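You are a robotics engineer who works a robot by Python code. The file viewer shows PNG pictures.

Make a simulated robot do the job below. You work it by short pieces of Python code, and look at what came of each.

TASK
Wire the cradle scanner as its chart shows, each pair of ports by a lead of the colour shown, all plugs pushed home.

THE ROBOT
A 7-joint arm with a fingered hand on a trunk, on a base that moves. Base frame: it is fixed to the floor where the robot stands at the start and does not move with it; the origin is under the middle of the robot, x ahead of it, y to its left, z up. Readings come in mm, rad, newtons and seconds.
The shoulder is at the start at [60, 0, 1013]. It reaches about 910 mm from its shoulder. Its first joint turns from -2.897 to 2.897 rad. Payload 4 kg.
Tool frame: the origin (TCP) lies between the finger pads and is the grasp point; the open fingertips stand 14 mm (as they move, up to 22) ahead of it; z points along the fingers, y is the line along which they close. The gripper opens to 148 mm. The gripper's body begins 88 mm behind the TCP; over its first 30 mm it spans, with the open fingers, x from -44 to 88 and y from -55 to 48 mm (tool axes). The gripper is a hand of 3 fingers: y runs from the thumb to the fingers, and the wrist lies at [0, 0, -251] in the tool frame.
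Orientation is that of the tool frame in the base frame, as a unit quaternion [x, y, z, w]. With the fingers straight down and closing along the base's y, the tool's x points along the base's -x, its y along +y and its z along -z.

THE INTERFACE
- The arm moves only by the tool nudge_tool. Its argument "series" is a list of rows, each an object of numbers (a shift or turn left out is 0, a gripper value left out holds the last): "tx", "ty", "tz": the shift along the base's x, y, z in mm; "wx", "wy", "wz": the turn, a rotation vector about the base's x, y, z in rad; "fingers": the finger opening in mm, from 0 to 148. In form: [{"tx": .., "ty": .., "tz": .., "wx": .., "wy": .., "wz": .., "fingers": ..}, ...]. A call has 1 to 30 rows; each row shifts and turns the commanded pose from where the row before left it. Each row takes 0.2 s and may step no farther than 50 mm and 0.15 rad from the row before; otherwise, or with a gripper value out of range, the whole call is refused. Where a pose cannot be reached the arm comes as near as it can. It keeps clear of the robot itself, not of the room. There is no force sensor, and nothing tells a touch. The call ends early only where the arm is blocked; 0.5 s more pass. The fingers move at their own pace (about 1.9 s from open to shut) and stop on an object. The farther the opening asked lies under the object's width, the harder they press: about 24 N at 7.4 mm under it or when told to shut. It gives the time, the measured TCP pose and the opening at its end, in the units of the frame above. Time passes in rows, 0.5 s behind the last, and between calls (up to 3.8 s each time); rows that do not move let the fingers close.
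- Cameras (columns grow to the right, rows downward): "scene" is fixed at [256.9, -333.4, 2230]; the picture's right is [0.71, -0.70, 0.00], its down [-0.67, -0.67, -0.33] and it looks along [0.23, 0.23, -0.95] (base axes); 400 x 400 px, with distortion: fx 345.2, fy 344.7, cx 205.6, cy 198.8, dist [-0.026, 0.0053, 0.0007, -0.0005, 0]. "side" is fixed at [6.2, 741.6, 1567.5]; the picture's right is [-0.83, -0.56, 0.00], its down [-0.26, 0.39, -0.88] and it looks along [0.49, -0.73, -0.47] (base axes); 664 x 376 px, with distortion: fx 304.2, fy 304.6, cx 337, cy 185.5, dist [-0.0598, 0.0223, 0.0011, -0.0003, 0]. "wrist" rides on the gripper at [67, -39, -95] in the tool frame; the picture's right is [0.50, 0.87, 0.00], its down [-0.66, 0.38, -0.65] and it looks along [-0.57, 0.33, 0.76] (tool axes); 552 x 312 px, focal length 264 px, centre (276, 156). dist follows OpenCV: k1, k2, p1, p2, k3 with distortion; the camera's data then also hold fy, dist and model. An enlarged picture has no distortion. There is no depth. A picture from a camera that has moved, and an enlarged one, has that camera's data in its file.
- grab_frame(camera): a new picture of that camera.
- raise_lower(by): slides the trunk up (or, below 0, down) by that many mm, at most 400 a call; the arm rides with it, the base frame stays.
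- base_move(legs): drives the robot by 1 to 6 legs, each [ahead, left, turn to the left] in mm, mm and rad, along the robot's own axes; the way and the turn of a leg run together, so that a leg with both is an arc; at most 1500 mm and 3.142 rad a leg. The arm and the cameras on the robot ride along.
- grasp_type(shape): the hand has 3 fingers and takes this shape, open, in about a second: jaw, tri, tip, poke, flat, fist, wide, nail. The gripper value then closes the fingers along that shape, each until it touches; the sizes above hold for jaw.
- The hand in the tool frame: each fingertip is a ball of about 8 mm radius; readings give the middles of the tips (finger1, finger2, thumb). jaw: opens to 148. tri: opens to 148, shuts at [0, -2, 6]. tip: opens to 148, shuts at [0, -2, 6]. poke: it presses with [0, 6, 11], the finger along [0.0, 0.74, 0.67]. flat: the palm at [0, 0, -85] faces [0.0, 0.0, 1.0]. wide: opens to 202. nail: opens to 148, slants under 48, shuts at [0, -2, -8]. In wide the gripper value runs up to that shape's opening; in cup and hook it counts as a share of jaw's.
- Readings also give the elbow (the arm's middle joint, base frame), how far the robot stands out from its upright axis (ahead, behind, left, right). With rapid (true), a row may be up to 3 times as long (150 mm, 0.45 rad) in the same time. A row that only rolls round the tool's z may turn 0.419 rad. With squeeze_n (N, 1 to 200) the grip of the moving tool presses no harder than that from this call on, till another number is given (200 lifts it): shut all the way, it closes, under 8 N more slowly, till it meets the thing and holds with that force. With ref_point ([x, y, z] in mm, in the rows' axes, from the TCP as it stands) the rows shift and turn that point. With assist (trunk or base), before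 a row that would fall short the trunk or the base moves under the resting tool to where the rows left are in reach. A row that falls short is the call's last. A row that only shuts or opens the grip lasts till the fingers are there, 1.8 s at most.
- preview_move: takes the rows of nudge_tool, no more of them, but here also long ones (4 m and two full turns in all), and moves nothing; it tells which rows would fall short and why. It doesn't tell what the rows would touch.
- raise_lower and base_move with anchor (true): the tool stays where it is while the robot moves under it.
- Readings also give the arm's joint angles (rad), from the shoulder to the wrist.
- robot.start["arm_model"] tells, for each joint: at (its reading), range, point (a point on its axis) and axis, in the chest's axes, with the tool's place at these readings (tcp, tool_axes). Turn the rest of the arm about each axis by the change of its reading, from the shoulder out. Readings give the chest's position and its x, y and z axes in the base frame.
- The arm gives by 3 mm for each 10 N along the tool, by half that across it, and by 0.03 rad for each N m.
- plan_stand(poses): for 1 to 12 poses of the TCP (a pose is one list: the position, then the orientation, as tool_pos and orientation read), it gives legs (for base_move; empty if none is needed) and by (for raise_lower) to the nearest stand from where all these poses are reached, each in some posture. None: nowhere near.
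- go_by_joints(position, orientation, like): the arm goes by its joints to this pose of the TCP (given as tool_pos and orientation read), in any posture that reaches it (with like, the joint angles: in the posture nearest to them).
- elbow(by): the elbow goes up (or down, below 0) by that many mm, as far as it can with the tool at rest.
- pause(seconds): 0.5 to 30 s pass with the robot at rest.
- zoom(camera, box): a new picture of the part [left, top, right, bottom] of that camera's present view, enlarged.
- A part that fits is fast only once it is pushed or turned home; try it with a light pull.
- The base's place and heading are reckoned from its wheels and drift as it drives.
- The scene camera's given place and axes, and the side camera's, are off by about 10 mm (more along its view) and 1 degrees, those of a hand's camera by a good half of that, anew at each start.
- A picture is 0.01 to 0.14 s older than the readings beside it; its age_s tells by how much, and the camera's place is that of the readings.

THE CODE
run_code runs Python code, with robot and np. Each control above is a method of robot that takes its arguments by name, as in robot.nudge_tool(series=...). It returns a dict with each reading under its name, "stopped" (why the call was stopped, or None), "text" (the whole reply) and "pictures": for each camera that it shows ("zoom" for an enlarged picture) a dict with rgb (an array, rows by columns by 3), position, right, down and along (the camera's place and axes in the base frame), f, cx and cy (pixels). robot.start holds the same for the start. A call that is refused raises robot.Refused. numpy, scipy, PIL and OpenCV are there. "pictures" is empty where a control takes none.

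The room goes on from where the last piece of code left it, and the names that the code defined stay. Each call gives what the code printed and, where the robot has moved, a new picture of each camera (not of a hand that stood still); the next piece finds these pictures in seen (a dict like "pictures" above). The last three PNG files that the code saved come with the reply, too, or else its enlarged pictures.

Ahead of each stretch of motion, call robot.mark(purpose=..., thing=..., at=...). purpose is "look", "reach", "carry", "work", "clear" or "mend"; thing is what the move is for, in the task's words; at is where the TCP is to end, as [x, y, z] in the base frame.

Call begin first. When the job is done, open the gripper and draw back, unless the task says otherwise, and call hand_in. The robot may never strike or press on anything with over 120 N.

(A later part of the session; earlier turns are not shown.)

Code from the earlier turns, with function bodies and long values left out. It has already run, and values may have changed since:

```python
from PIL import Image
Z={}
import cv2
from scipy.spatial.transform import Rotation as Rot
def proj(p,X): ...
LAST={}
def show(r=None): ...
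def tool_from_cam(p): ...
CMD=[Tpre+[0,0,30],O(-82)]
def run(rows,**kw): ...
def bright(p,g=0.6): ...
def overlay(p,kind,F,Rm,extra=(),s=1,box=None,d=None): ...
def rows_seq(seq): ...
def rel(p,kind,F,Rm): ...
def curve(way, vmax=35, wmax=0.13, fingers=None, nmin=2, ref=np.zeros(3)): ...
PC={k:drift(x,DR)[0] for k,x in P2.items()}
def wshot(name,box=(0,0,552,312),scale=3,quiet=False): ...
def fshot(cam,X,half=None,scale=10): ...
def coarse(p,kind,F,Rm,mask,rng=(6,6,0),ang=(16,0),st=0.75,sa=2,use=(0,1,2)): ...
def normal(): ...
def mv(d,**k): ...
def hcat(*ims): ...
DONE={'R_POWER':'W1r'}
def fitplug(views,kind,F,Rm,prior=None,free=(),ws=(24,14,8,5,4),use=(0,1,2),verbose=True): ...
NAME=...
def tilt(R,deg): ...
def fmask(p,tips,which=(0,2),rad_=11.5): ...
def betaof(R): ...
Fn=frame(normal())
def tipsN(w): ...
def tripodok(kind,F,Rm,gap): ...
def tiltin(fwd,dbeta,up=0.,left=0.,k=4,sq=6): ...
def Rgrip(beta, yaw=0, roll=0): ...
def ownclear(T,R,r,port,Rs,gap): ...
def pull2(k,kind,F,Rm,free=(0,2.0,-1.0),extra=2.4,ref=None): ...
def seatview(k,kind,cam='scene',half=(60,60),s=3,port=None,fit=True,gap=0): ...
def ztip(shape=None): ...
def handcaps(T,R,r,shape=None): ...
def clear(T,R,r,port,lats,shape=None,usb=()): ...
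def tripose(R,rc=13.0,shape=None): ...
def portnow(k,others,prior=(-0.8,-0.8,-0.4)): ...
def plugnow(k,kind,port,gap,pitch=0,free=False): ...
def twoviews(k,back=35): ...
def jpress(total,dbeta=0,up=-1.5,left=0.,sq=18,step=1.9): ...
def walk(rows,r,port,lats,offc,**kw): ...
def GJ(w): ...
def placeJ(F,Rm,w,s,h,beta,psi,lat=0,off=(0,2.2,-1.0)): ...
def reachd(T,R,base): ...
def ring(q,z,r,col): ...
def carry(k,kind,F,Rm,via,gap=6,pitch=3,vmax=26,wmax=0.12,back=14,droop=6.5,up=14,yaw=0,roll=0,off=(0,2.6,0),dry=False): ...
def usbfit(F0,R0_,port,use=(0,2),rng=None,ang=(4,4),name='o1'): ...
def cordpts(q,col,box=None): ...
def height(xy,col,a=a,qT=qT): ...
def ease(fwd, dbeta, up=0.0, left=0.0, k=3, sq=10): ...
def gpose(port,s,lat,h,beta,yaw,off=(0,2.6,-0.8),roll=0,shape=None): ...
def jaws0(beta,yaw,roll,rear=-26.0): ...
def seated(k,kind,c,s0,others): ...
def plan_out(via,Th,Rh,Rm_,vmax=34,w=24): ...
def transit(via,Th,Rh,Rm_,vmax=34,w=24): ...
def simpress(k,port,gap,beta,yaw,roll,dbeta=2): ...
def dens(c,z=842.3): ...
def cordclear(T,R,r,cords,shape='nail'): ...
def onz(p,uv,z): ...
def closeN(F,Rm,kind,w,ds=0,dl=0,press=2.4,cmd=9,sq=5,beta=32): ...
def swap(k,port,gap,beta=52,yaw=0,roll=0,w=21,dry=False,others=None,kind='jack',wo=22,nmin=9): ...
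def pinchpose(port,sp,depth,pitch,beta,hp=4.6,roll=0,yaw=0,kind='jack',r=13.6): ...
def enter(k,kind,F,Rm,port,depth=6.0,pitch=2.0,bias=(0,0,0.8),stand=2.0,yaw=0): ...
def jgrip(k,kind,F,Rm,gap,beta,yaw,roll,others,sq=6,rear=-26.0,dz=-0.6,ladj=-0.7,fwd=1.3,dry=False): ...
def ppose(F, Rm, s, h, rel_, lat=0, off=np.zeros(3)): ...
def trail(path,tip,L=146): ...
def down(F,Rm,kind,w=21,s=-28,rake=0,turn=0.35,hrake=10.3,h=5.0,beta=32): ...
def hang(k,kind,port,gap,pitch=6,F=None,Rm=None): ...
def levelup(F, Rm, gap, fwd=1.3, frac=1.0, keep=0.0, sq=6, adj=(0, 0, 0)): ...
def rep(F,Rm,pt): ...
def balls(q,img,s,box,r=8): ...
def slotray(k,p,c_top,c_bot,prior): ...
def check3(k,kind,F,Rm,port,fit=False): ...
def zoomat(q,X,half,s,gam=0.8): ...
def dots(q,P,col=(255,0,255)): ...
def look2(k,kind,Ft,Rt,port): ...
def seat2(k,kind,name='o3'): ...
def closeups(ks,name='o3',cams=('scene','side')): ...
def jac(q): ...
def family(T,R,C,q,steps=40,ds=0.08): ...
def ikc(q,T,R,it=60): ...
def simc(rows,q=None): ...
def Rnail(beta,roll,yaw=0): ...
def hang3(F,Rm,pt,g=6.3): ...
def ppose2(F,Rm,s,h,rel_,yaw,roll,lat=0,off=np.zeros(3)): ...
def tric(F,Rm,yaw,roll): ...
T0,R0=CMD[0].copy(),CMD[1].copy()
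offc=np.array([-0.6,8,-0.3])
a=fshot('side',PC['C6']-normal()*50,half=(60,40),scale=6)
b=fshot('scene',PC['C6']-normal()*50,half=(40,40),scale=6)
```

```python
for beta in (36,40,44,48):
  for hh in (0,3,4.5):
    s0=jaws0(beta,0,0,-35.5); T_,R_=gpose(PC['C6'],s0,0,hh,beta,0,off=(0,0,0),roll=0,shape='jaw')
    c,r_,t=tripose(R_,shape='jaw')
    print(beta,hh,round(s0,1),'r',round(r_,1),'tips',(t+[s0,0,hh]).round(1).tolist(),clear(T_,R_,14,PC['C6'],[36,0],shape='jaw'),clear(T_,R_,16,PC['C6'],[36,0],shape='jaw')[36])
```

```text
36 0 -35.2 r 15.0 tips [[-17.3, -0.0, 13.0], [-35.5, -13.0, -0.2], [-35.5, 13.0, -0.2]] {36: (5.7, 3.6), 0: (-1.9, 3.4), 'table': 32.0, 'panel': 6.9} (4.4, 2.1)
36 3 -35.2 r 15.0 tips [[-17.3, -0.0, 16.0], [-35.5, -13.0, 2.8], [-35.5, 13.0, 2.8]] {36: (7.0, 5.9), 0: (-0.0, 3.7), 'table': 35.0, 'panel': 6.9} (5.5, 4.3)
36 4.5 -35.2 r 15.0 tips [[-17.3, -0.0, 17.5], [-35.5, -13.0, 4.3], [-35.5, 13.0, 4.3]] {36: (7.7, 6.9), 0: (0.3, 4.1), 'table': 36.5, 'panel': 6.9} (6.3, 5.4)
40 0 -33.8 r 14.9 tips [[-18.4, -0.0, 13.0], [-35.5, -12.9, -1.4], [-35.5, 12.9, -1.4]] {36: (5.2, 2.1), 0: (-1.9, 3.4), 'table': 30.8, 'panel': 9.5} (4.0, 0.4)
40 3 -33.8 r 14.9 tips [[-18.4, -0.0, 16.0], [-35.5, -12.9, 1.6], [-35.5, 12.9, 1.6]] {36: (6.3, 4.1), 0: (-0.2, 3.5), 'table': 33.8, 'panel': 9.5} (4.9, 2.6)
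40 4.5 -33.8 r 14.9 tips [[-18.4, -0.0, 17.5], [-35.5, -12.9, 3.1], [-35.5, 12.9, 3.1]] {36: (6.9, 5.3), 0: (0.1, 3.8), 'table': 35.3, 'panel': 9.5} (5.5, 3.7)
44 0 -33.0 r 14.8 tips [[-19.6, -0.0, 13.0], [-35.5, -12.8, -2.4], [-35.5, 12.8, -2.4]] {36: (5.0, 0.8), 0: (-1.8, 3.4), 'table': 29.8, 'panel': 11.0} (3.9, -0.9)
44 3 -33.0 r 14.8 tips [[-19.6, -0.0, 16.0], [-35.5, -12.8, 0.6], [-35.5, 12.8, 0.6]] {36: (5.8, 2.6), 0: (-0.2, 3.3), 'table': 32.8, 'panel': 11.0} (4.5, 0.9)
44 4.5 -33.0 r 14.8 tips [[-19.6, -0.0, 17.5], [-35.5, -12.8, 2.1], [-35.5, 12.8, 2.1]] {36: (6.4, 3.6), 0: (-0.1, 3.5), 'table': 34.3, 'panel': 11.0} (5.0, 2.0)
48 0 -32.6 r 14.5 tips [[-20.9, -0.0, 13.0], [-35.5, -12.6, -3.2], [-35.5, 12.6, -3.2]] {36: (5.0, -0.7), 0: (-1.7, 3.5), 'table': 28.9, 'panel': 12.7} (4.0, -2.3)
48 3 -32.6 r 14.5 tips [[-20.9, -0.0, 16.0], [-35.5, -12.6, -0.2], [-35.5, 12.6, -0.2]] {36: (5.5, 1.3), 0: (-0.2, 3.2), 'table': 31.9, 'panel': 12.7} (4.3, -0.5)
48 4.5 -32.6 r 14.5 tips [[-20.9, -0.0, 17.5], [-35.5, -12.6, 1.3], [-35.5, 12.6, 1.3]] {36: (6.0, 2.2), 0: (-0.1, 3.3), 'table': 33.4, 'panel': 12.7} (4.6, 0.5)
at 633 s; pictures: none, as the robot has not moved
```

```python
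T0,R0=CMD[0].copy(),CMD[1].copy(); zt=R0[:,2]
s0=jaws0(38,0,0,-35.5); print(s0)
Ta,Ra=gpose(PC['C6'],s0-9,0,19,38,0,off=(0.6,8,-0.5),roll=0,shape='jaw')
Tv,Rv=gpose(PC['C7'],s0-22,-8,36,46,0,off=(0.6,8,-0.5),roll=-7,shape='jaw')
rows1=curve([(T0-zt*15-normal()*1+[0,0,2],R0),(Tv,Rv),(Ta,Ra)],vmax=13,wmax=0.07)
print(len(rows1)); print(simc(rows1).round(0))
walk(rows1,17.5,PC['C8'],[0,36,72,108],offc,shape='jaw')
print(robot.preview_move(series=rows1)['text'][:200])
```

```text
-34.43254165336297
10
[[  72.   37.   69.  112.  127.   -6.  -91.    0.  241. -373. 1172.]
 [  75.   37.   73.  113.  128.   -7.  -91.    0.  231. -374. 1175.]
 [  75.   33.   74.  113.  129.  -10.  -90.    0.  226. -359. 1187.]
 [  74.   30.   75.  113.  131.  -14.  -88.    0.  223. -340. 1199.]
 [  72.   26.   75.  113.  132.  -17.  -86.    0.  223. -321. 1209.]
 [  69.   25.   74.  111.  132.  -20.  -84.    0.  228. -309. 1213.]
 [  65.   24.   72.  110.  132.  -24.  -83.    0.  237. -302. 1213.]
 [  60.   25.   69.  107.  131.  -28.  -82.    0.  248. -296. 1212.]
 [  53.   26.   66.  105.  129.  -32.  -80.    0.  264. -290. 1208.]
 [  50.   27.   64.  103.  128.  -34.  -79.    0.  273. -288. 1204.]]
{0: (0.7, 4.8), 36: (8.4, 6.8), 72: (40.7, 36.6), 108: (74.4, 68.2), 'table': 28.6, 'panel': 9.1}
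{0: (6.2, 6.4), 36: (15.1, 13.6), 72: (46.5, 43.0), 108: (79.4, 72.9), 'table': 36.3, 'panel': 17.7}
{0: (10.4, 9.2), 36: (19.1, 16.9), 72: (47.0, 42.8), 108: (78.6, 72.8), 'table': 45.7, 'panel': 24.5}
{0: (17.7, 14.1), 36: (23.6, 20.5), 72: (44.7, 40.9), 108: (74.3, 69.1), 'table': 55.1, 'panel': 30.4}
{0: (26.2, 21.6), 36: (29.0, 24.8), 72: (41.1, 37.0), 108: (67.7, 62.4), 'table': 61.4, 'panel': 34.3}
{0: (31.0, 25.8), 36: (30.7, 26.3), 72: (35.7, 31.8), 108: (59.8, 54.8), 'table': 62.6, 'panel': 34.2}
{0: (35.1, 30.1), 36: (26.1, 21.7), 72: (29.4, 25.6), 108: (50.6, 46.2), 'table': 61.7, 'panel': 31.8}
{0: (38.9, 34.5), 36: (21.3, 17.8), 72: (22.3, 19.1), 108: (39.3, 35.7), 'table': 58.9, 'panel': 27.3}
{0: (42.7, 38.3), 36: (17.4, 15.8), 72: (15.3, 13.9), 108: (25.3, 22.8), 'table': 53.4, 'panel': 20.5}
{0: (44.5, 40.7), 36: (17.0, 15.2), 72: (13.2, 12.9), 108: (17.1, 15.3), 'table': 49.5, 'panel': 15.9}
every row is in reach
fingertips at the last pose, as now bent (base frame): [[731.0, -182.0, 911.0], [719.0, -194.0, 900.0], [719.0, -173.0, 900.0]]
at 633 s; pictures: scene, wrist, side
```

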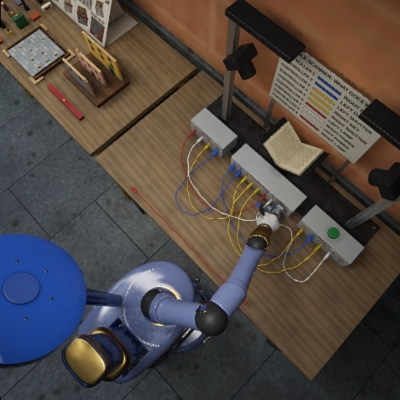

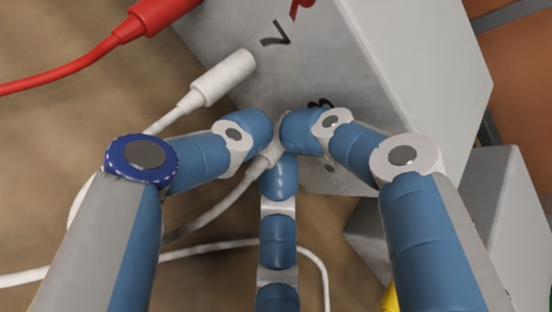

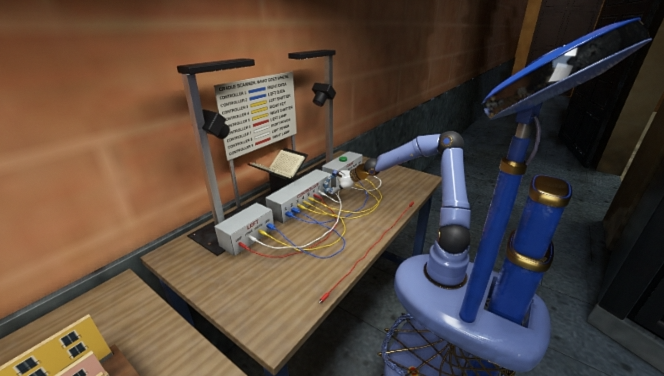

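```python
robot.mark(purpose='clear',thing='white lead plug in '+NAME['C8'],at=(T0-zt*15).tolist())
run([dict(fingers=20)])
robot.mark(purpose='mend',thing='red lead plug in '+NAME['C6']+': press home again',at=Ta.tolist())
run(rows1); show()
k='C6'; kind='barrel'; THING='red lead plug'
wshot('Wz',(160,60,400,220),6)
for kk in ('C7','C8'):
    for cam in ('scene','side'):
        try: seatview(kk,'barrel',cam)
        except Exception as e_: print(kk,cam,'hidden')
```

```text
cmd [ 734.83 -264.12  887.77] meas-cmd [ 0.17  7.32 -0.77] [ 0.06  0.16 -0.17]
cmd [ 720.02 -189.87  908.22] meas-cmd [ 0.08  8.67 -0.02] [-0.29 -0.23 -0.14]
t 636.7 pos [720.1, -181.2, 908.2] w 19.7 tips [[14.8, 8.4, 6.0], [-15.7, 9.3, 5.8], [-0.8, -18.0, 6.1]] q [ 47.  25.  61. 103. 129. -33. -79.] elbow [270.8, -277.5, 1205.5] base [80.3, -182.9, -0.001] chest [81.1, -181.2, 911.1]
camTCP-cmd [ 0.31  8.91 -0.5 ] [-0.26 -0.13 -0.3 ]
fit n 76 med 0.03 in 0.97 {}
C7 scene face [-0.77  0.2   0.01] yaw,pitch [-1.46 -0.67]
fit n 57 med 0.48 in 0.96 {}
C7 side face [-2.37  0.2  -0.28] yaw,pitch [-6.12  0.31]
fit n 76 med 0.05 in 1.0 {}
C8 scene face [-0.04 -0.16 -0.03] yaw,pitch [ 1.24 -0.93]
fit n 13 med 0.18 in 1.0 {}
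C8 side face [ 0.37 -0.03  0.05] yaw,pitch [ 0.33 -0.03]
at 637 s; pictures: scene, wrist, side, 5771_zoom.png, 5772_zoom.png, 5773_zoom.png
```

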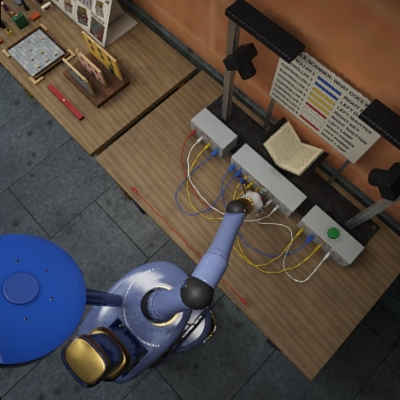

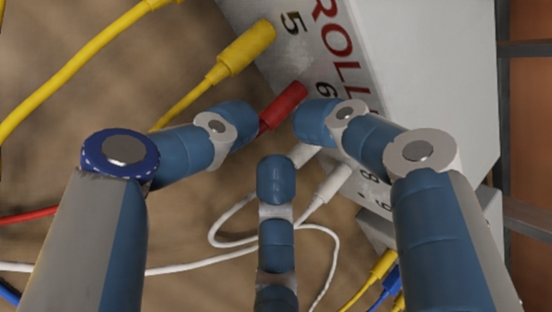

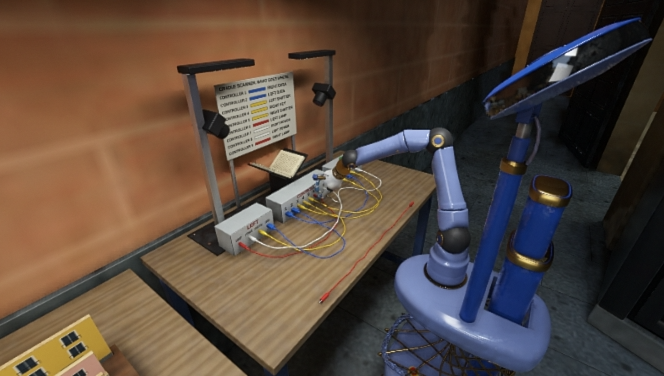

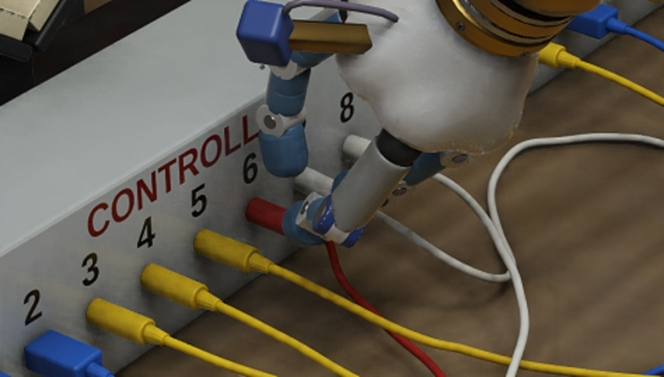

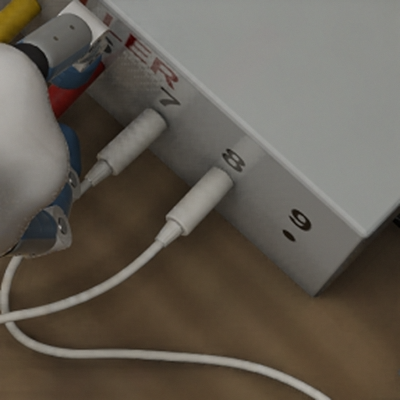

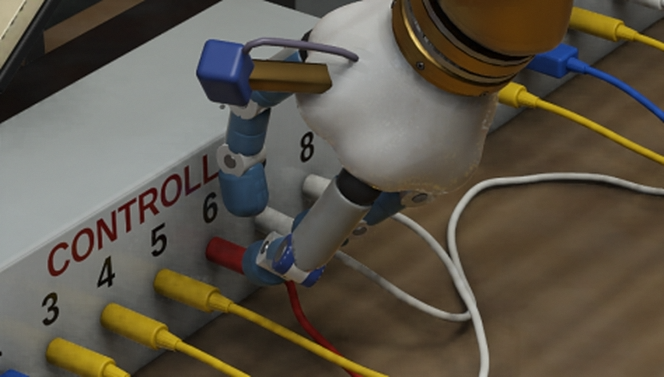

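```python
REPRESS=['C6','C7']
pt=PC['C6']+np.array([-1.8,-0.7,-0.3])
F,Rm=plugnow(k,kind,pt,0.5,pitch=0)
print(F-PC['C6'])
# neighbours as a cross-check
p=Z['Wz']; m=fmask(p,LAST['fingertips'])
pw=robot.zoom(camera='wrist',box=[170,10,380,150])['pictures']['zoom']
```

```text
fit n 97 med 0.05 in 0.98 {}
face [ 1.58 -0.68 -2.36] yaw,pitch [2.06 4.06]
[[-22.59   3.28  37.64]
 [-44.84 -11.96  23.38]
 [-44.02  19.12  22.48]]
[-0.23 -1.4  -2.66]
at 637 s; pictures: o1.png
```

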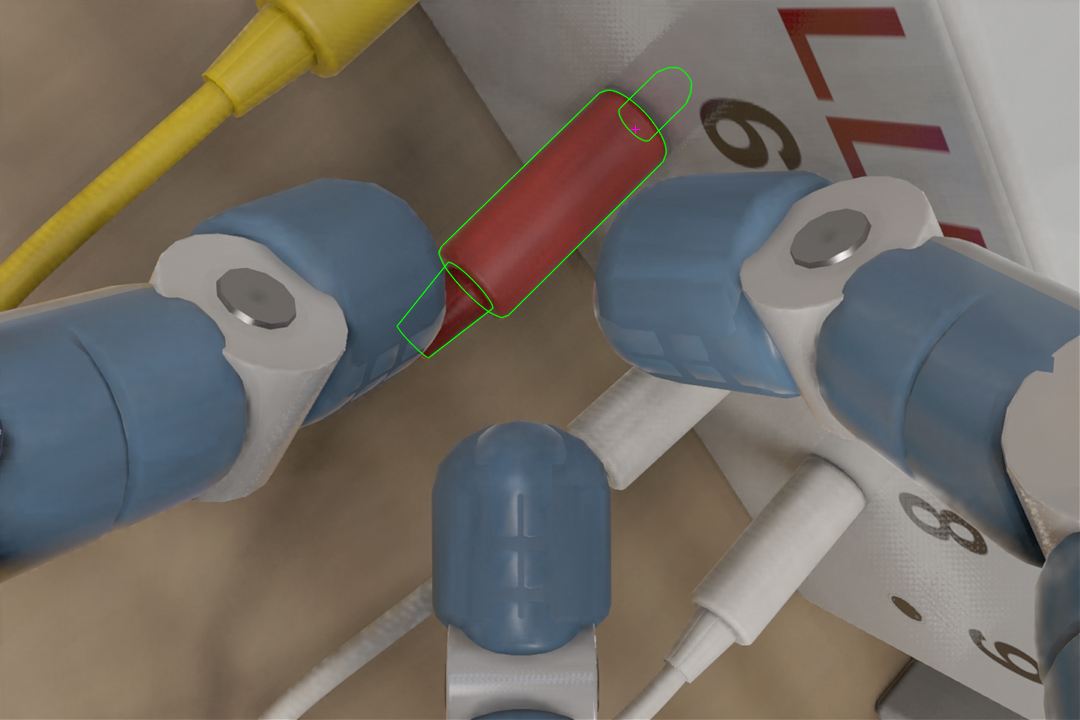

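```python
def seated(kk,gap=0.6,kind='barrel'):
    p=Z['Wz']; m=fmask(p,LAST['fingertips']); pt=PC[kk]+np.array([-1.,-0.7,-0.3])
    F,Rm=coarse(p,kind,pt-normal()*gap,Fn.copy(),m,(2,2,0.5),(2,2),use=(0,2))
    F,Rm=fitplug([(p,m,1)],kind,F,Rm,prior=lambda F,R:np.r_[(F[2]-pt[2])*15,np.degrees(Rot.from_matrix(Fn.T@R).as_rotvec())*[0.5,3,1]],ws=(10,7,5,4),use=(0,2))
    print(kk,'face-PC',(F-PC[kk])@Fn,'yaw,pitch',np.degrees(Rm[:,0]@Fn)[1:]); return F,Rm
F8,R8=seated('C8',0); F,Rm=seated('C6'); print(rel(p,kind,F,Rm))
off=tool_from_cam(Z['Wz'])[0]-CMD[0]; print(off)
Image.fromarray(overlay(Z['Wz'],kind,F,Rm,s=0.75)).save('o1.png')
```

```text
fit n 97 med 0.46 in 0.92 {}
C8 face-PC [-0.75  0.2  -0.3 ] yaw,pitch [ 1.49 -0.21]
fit n 95 med 0.9 in 0.68 {}
C6 face-PC [-1.8  -0.32 -0.37] yaw,pitch [-0.69  0.38]
[[-23.49   1.    33.81]
 [-44.03 -15.24  18.15]
 [-44.65  15.85  17.31]]
[ 0.31  8.91 -0.5 ]
at 637 s; pictures: o1.png
```

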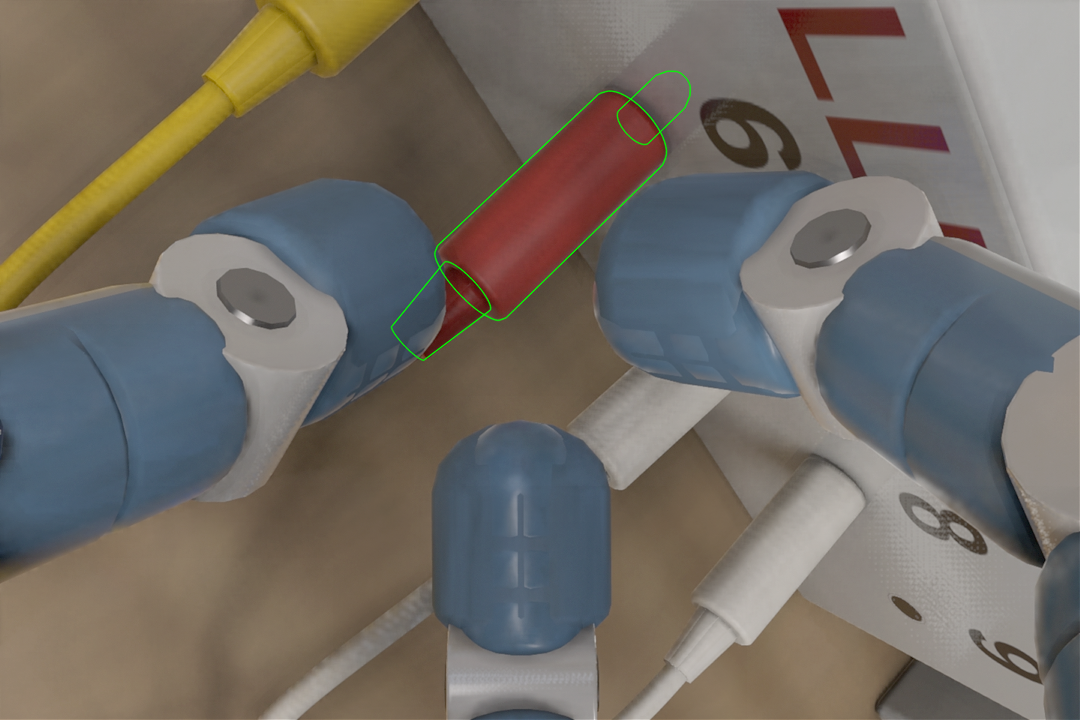

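```python
s0=jaws0(38,0,0,-35.5); F=PC['C6']+Fn@np.array([-1.6,-0.3,-0.35]); Rm=Fn.copy()
Tg,Rg=gpose(F,s0-0.3,0,0.6,38,0,off=off,roll=0,shape='jaw')
Tm,_=gpose(F,s0-4,0,8,38,0,off=off,roll=0,shape='jaw')
rows=curve([(Tm,Rg),(Tg,Rg)],vmax=5,fingers=16); print(len(rows))
robot.mark(purpose='mend',thing='red lead plug in '+NAME['C6']+': grip its rear shoulder',at=Tg.tolist())
run(rows); show(); p=wshot('Wz',(160,60,400,220),6)
F2,R2=seated('C6'); print(rel(p,kind,F2,R2))
Image.fromarray(overlay(p,kind,F2,R2,s=0.75)).save('o1.png')
a=fshot('side',PC['C6']-normal()*30,half=(25,18),scale=12); b=fshot('scene',PC['C6']-normal()*30,half=(18,18),scale=12)
Image.fromarray(hcat(bright(a,0.8)['rgb'],bright(b,0.8)['rgb'])).save('o2.png')
```

```text
6
cmd [ 727.4  -191.2   889.48] meas-cmd [-1.7   9.3  -1.78] [-0.29 -0.23 -0.14]
t 638.2 pos [725.7, -181.9, 887.7] w 15.2 tips [[13.7, 8.0, 6.1], [-13.7, 7.6, 6.1], [-0.1, -16.1, 5.5]] q [ 44.  27.  58. 104. 125. -31. -75.] elbow [284.6, -278.0, 1203.0] base [80.3, -182.9, -0.001] chest [81.1, -181.2, 911.1]
camTCP-cmd [-0.52  9.69 -1.09] [-0.31 -0.16 -0.2 ]
fit n 118 med 0.51 in 0.73 {}
C6 face-PC [-1.38 -1.03 -0.38] yaw,pitch [-0.31  0.58]
[[-18.28   1.29  13.74]
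 [-37.22 -12.18  -0.78]
 [-37.7   15.15  -0.49]]
at 638 s; pictures: scene, wrist, side, o1.png, o2.png
```

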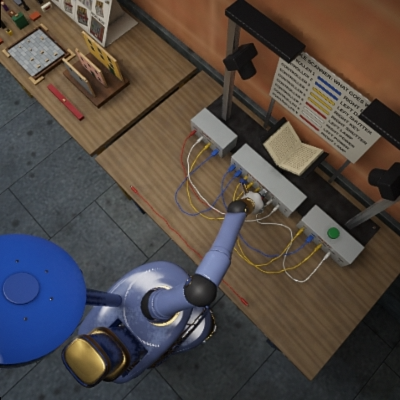

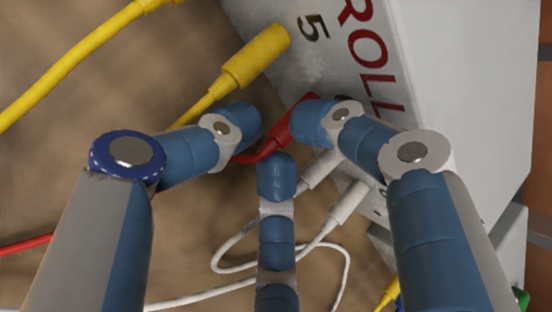

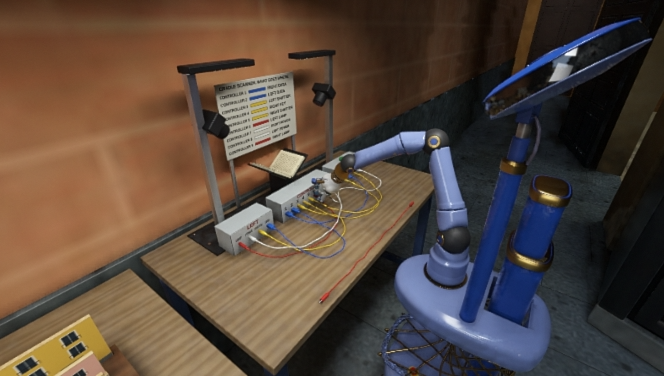

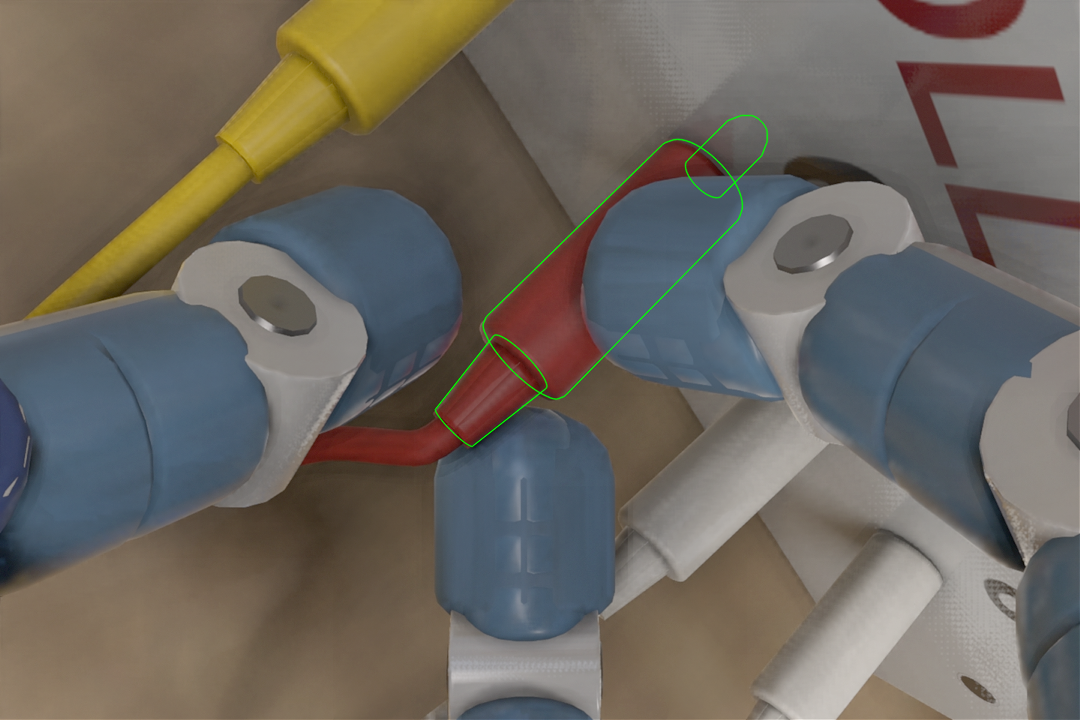

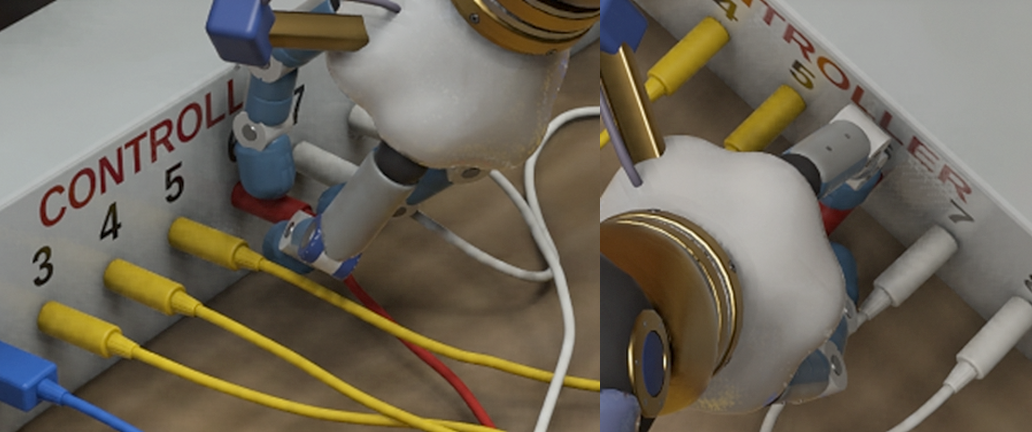

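```python
def forkpress(F2,R2,total=6.5,dbeta=3,up0=0.3,up=-1.4,w=9,sq=14,lat=None):
    t=np.array(rel(Z['Wz'],kind,F2,R2)); lat=-(t[1,1]+t[2,1])/2*0.85 if lat is None else lat
    G=np.array(LAST['fingertips'])[1:].mean(0); P0=CMD[0]+CMD[1]@G; R1=tilt(CMD[1],dbeta); P1=P0+Fn@np.array([0.3,lat,up0])
    seq=[(P1-R1@G,R1,None)]; rows=rows_seq(seq)+[dict(fingers=w)]
    keep=CMD[0],CMD[1]; CMD[0],CMD[1]=seq[0][0],R1
    rows+=rows_seq([(P1+Fn@np.array([total*f,0,up*f])-R1@G,R1,None) for f in(0.25,0.55,0.8,1.0)]); CMD[0],CMD[1]=keep
    robot.mark(purpose='mend',thing=THING+' in '+NAME[k]+': press home',at=(P1+Fn@np.array([total,0,up])-R1@G).tolist())
    run(rows,squeeze_n=sq); show()
print(betaof(CMD[1]),betaof(tilt(CMD[1],3)))
forkpress(F2,R2,total=6.5)
p=wshot('Wz',(160,60,400,220),6)
F3,R3=seated('C6',0); print(rel(p,kind,F3,R3))
Image.fromarray(overlay(p,kind,F3,R3,s=0.75)).save('o1.png'); seat2(k,kind)
```

```text
37.99901517605045 40.99890425088909
cmd [ 733.67 -192.56  888.51] meas-cmd [-4.07  8.16  3.09] [-0.24 -0.02 -0.24]
t 639.9 pos [729.6, -184.4, 891.6] w 12.0 tips [[5.2, 2.4, 2.6], [-8.9, 4.2, 4.4], [-0.4, -10.4, 3.9]] q [ 43.  26.  55. 106. 122. -26. -71.] elbow [279.5, -271.5, 1206.5] base [80.1, -182.9, -0.001] chest [80.3, -182.4, 911.0]
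camTCP-cmd [-4.11  9.2   0.94] [-0.27 -0.   -0.26]
fit n 56 med 0.51 in 0.89 {}
C6 face-PC [-2.2  -0.09 -0.32] yaw,pitch [-2.97  0.2 ]
[[-24.99  -2.05  11.42]
 [-31.96 -11.04   2.7 ]
 [-33.04   5.82   3.04]]
fit n 55 med 0.49 in 0.87 {}
C6 side face [-0.31  0.2  -0.27] yaw,pitch [-4.97 -0.25]
at 640 s; pictures: scene, wrist, side, o1.png, o3.png
```

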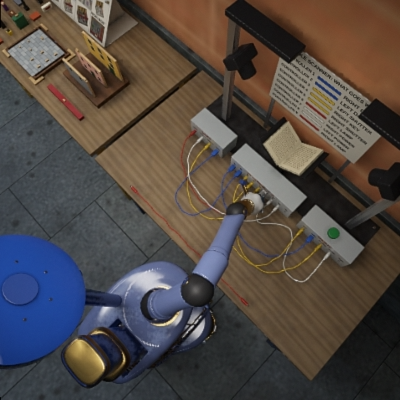

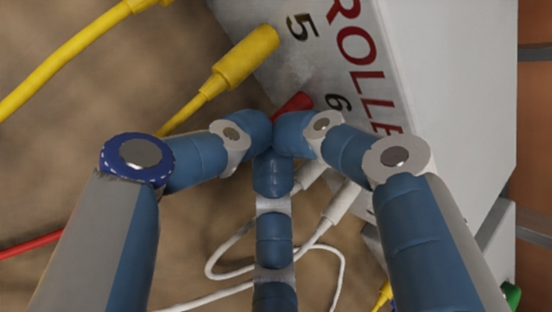

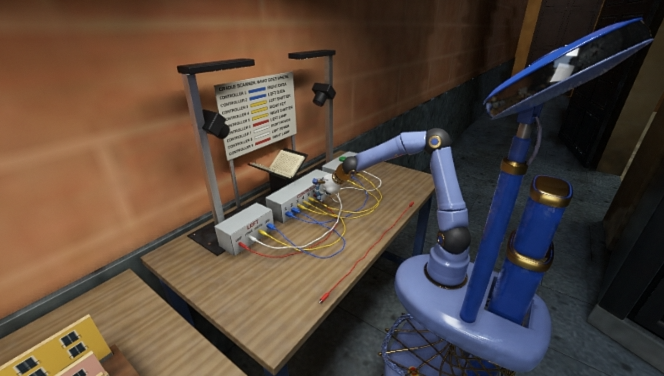

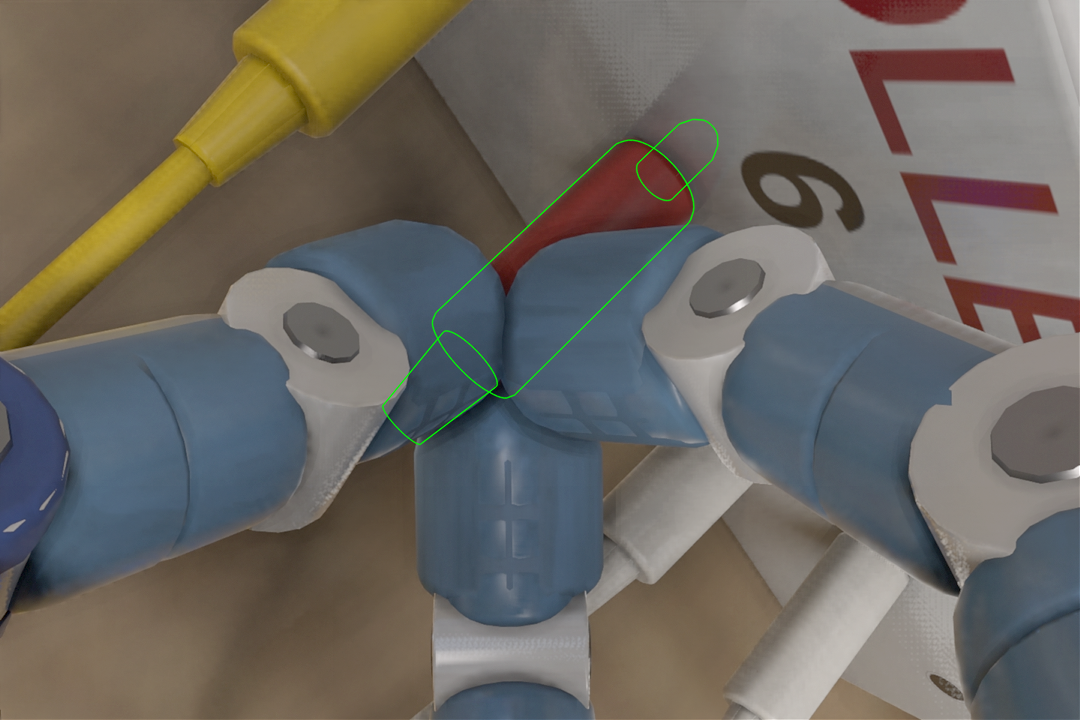

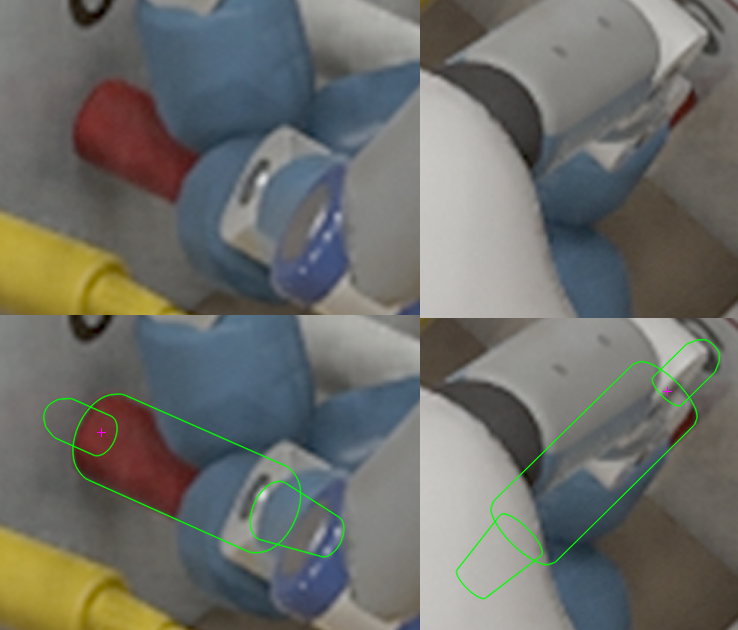

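```python
a2=fshot('side',PC['C6']-normal()*30,half=(25,18),scale=12)
u=proj(a,PC['C6'][None])[0].astype(int); print(u,a['rgb'].shape)
def crop(im,u,h=(70,60),s=4): 
    c=im[max(0,u[1]-h[1]):u[1]+h[1],max(0,u[0]-h[0]):u[0]+h[0]]; return cv2.resize(c,None,fx=s,fy=s,interpolation=cv2.INTER_CUBIC)
A_=crop(bright(a,0.7)['rgb'],u+[20,0]); B_=crop(bright(a2,0.7)['rgb'],u+[20,0])
def redmask(im): im=im.astype(float); return ((im[...,0]-im[...,1])/(im[...,0]+im[...,1]+1)>0.16).astype(np.uint8)
cn,_=cv2.findContours(redmask(A_),cv2.RETR_EXTERNAL,cv2.CHAIN_APPROX_NONE); B2=B_.copy(); A2=A_.copy(); cv2.drawContours(B2,cn,-1,(0,255,0),1); cv2.drawContours(A2,cn,-1,(0,255,0),1)
Image.fromarray(hcat(A2,B2)).save('o1.png')
print('px per mm along normal',(proj(a,(PC['C6']+normal())[None])[0]-proj(a,PC['C6'][None])[0])*4,'up',(proj(a,(PC['C6']+[0,0,1])[None])[0]-proj(a,PC['C6'][None])[0])*4,'left',(proj(a,(PC['C6']+[0,1,0])[None])[0]-proj(a,PC['C6'][None])[0])*4)
```

```text
234 (432, 600, 3)
px per mm along normal -8.254997014608307 up -0.38185875721046614 left -6.606016873073031
at 640 s; pictures: o1.png
```

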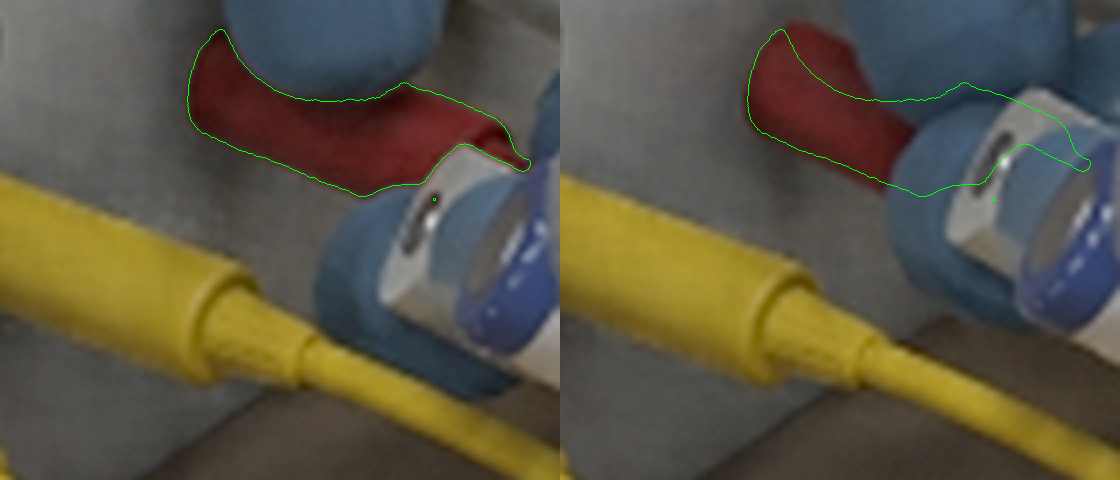

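```python
robot.mark(purpose='mend',thing='red lead plug in '+NAME['C6']+': take the load off',at=(CMD[0]+Fn@np.array([-4.5,0,1.5])).tolist())
run([mv((-2.5,0.2,1.2),fingers=16),mv((-2.0,0.1,0.3))]); show()
p=wshot('Wz',(160,60,400,220),6)
F3,R3=seated('C6',0); print(rel(p,kind,F3,R3))
Image.fromarray(overlay(p,kind,F3,R3,s=0.75)).save('o2.png')
def sidecmp(a,name='o1'):
    a2=fshot('side',PC[k]-normal()*30,half=(25,18),scale=12)
    A_=crop(bright(a,0.7)['rgb'],u+[20,0]); B_=crop(bright(a2,0.7)['rgb'],u+[20,0])
    cn,_=cv2.findContours(redmask(A_),cv2.RETR_EXTERNAL,cv2.CHAIN_APPROX_NONE); B2=B_.copy(); A2=A_.copy(); cv2.drawContours(B2,cn,-1,(0,255,0),1); cv2.drawContours(A2,cn,-1,(0,255,0),1)
    Image.fromarray(hcat(A2,B2)).save(name+'.png')
sidecmp(a); seat2(k,kind)
```

```text
cmd [ 729.18 -192.19  890.01] meas-cmd [0.02 8.29 1.09] [-0.26 -0.15 -0.09]
t 640.8 pos [729.2, -183.9, 891.1] w 15.4 tips [[7.2, 4.1, 2.7], [-10.1, 5.0, 3.6], [0.0, -12.1, 3.7]] q [ 43.  25.  55. 106. 122. -26. -71.] elbow [280.0, -274.2, 1204.2] base [80.4, -182.9, -0.001] chest [80.5, -182.5, 910.2]
camTCP-cmd [-0.9   8.7  -0.54] [-0.23 -0.12 -0.25]
fit n 62 med 0.43 in 0.92 {}
C6 face-PC [-2.8  -1.06 -0.33] yaw,pitch [-3.21  0.28]
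[[-23.66  -1.73  13.11]
 [-33.56 -11.73   2.96]
 [-34.38   8.12   2.94]]
Traceback (most recent call last):
  File "code456", line 5, in <module>
    Image.fromarray(overlay(p,kind,F3,R3,s=0.75)).save('o2.png')
                    ~~~~~~~^^^^^^^^^^^^^^^^^^^^^
  File "code20", line 86, in overlay
    if box is not None: q=crop(q,box,s)
                          ~~~~^^^^^^^^^
  File "code455", line 4, in crop
    c=im[max(0,u[1]-h[1]):u[1]+h[1],max(0,u[0]-h[0]):u[0]+h[0]]; return cv2.resize(c,None,fx=s,fy=s,interpolation=cv2.INTER_CUBIC)
                    ~^^^
TypeError: 'float' object is not subscriptable
at 641 s; pictures: scene, wrist, side, 5820_zoom.png, 5821_zoom.png, 5822_zoom.png
```

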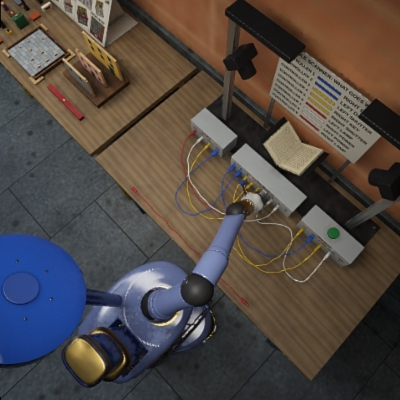

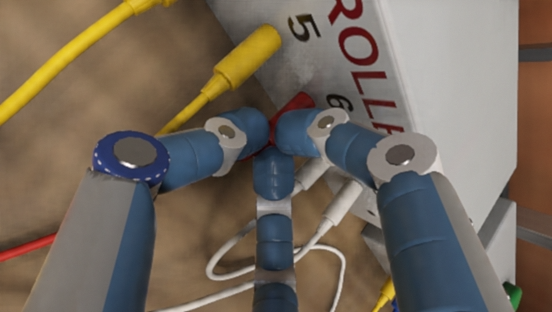

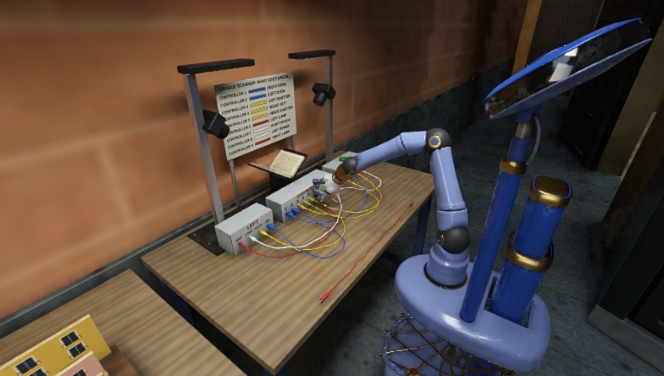

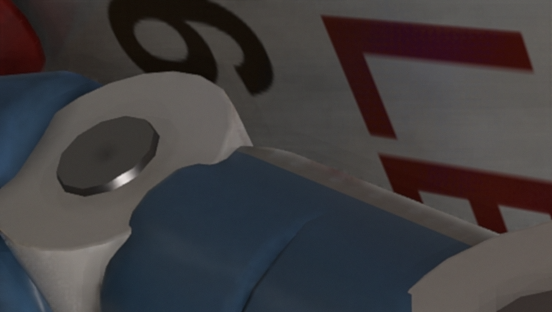

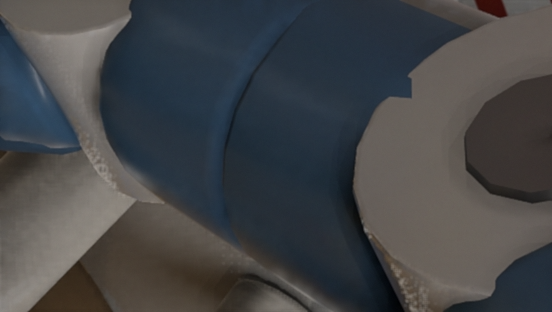

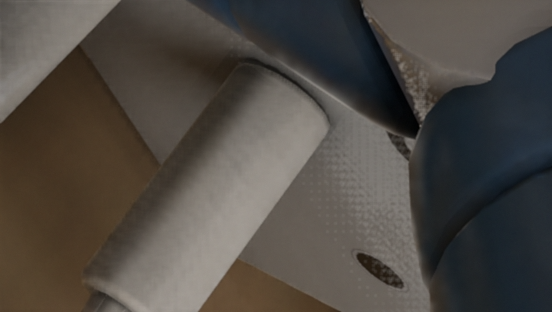

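```python
import linecache,re
crop2=crop
found=[]
for fn,ent in linecache.cache.items():
    if fn.startswith('code') and len(ent)>2:
        src=''.join(ent[2])
        if 'def crop(' in src: found.append(fn)
print(found)
import ast
for fn in found:
    src=''.join(linecache.cache[fn][2]) if linecache.cache[fn][2][0].endswith('\n') else '\n'.join(linecache.cache[fn][2])
    for node in ast.parse(src).body:
        if isinstance(node,ast.FunctionDef) and node.name=='crop': print(fn,ast.get_source_segment(src,node))
```

```text
['code6', 'code455', 'code457']
code6 def crop(p,box,s):
    x0,y0,x1,y1=box
    im=p['rgb']
    M=np.array([[s,0,-x0*s],[0,s,-y0*s]],float)
    a=cv2.warpAffine(im,M,(int((x1-x0)*s),int((y1-y0)*s)),flags=cv2.INTER_CUBIC)
    q=dict(p); q.update(rgb=a,f=p['f']*s,cx=(p['cx']-x0)*s,cy=(p['cy']-y0)*s); return q
code455 def crop(im,u,h=(70,60),s=4): 
    c=im[max(0,u[1]-h[1]):u[1]+h[1],max(0,u[0]-h[0]):u[0]+h[0]]; return cv2.resize(c,None,fx=s,fy=s,interpolation=cv2.INTER_CUBIC)
at 641 s; pictures: none, as the robot has not moved
```

```python
def crop(p,box,s):
    x0,y0,x1,y1=box
    im=p['rgb']
    M=np.array([[s,0,-x0*s],[0,s,-y0*s]],float)
    a=cv2.warpAffine(im,M,(int((x1-x0)*s),int((y1-y0)*s)),flags=cv2.INTER_CUBIC)
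    q=dict(p); q.update(rgb=a,f=p['f']*s,cx=(p['cx']-x0)*s,cy=(p['cy']-y0)*s); return q
# did any other of today's new names shadow an older helper?
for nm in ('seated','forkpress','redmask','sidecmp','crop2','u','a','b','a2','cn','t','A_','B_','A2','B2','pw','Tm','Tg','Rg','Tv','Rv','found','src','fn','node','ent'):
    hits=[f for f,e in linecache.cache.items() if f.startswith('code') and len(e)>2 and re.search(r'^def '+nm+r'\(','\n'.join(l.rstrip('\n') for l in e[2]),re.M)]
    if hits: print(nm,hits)
A6=a
def sidecmp(a,name='o1'):
    a2=fshot('side',PC[k]-normal()*30,half=(25,18),scale=12); u_=proj(a,PC[k][None])[0] if np.ndim(proj(a,PC[k][None]))>1 else proj(a,PC[k][None])
    u_=np.array(u_).ravel(); bx=(u_[0]-35,u_[1]-40,u_[0]+105,u_[1]+70)
    A_=crop(bright(a,0.7),bx,4)['rgb']; B_=crop(bright(a2,0.7),bx,4)['rgb']
    cn,_=cv2.findContours(redmask(A_),cv2.RETR_EXTERNAL,cv2.CHAIN_APPROX_NONE); B2=B_.copy(); A2=A_.copy(); cv2.drawContours(B2,cn,-1,(0,255,0),1); cv2.drawContours(A2,cn,-1,(0,255,0),1)
    Image.fromarray(hcat(A2,B2)).save(name+'.png')
Image.fromarray(overlay(p,kind,F3,R3,s=0.75)).save('o2.png')
sidecmp(A6); seat2(k,kind)
```

```text
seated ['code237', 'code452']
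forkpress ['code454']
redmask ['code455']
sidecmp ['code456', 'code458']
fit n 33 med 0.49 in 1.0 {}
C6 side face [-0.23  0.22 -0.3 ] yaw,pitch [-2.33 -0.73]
at 641 s; pictures: o2.png, o1.png, o3.png
```

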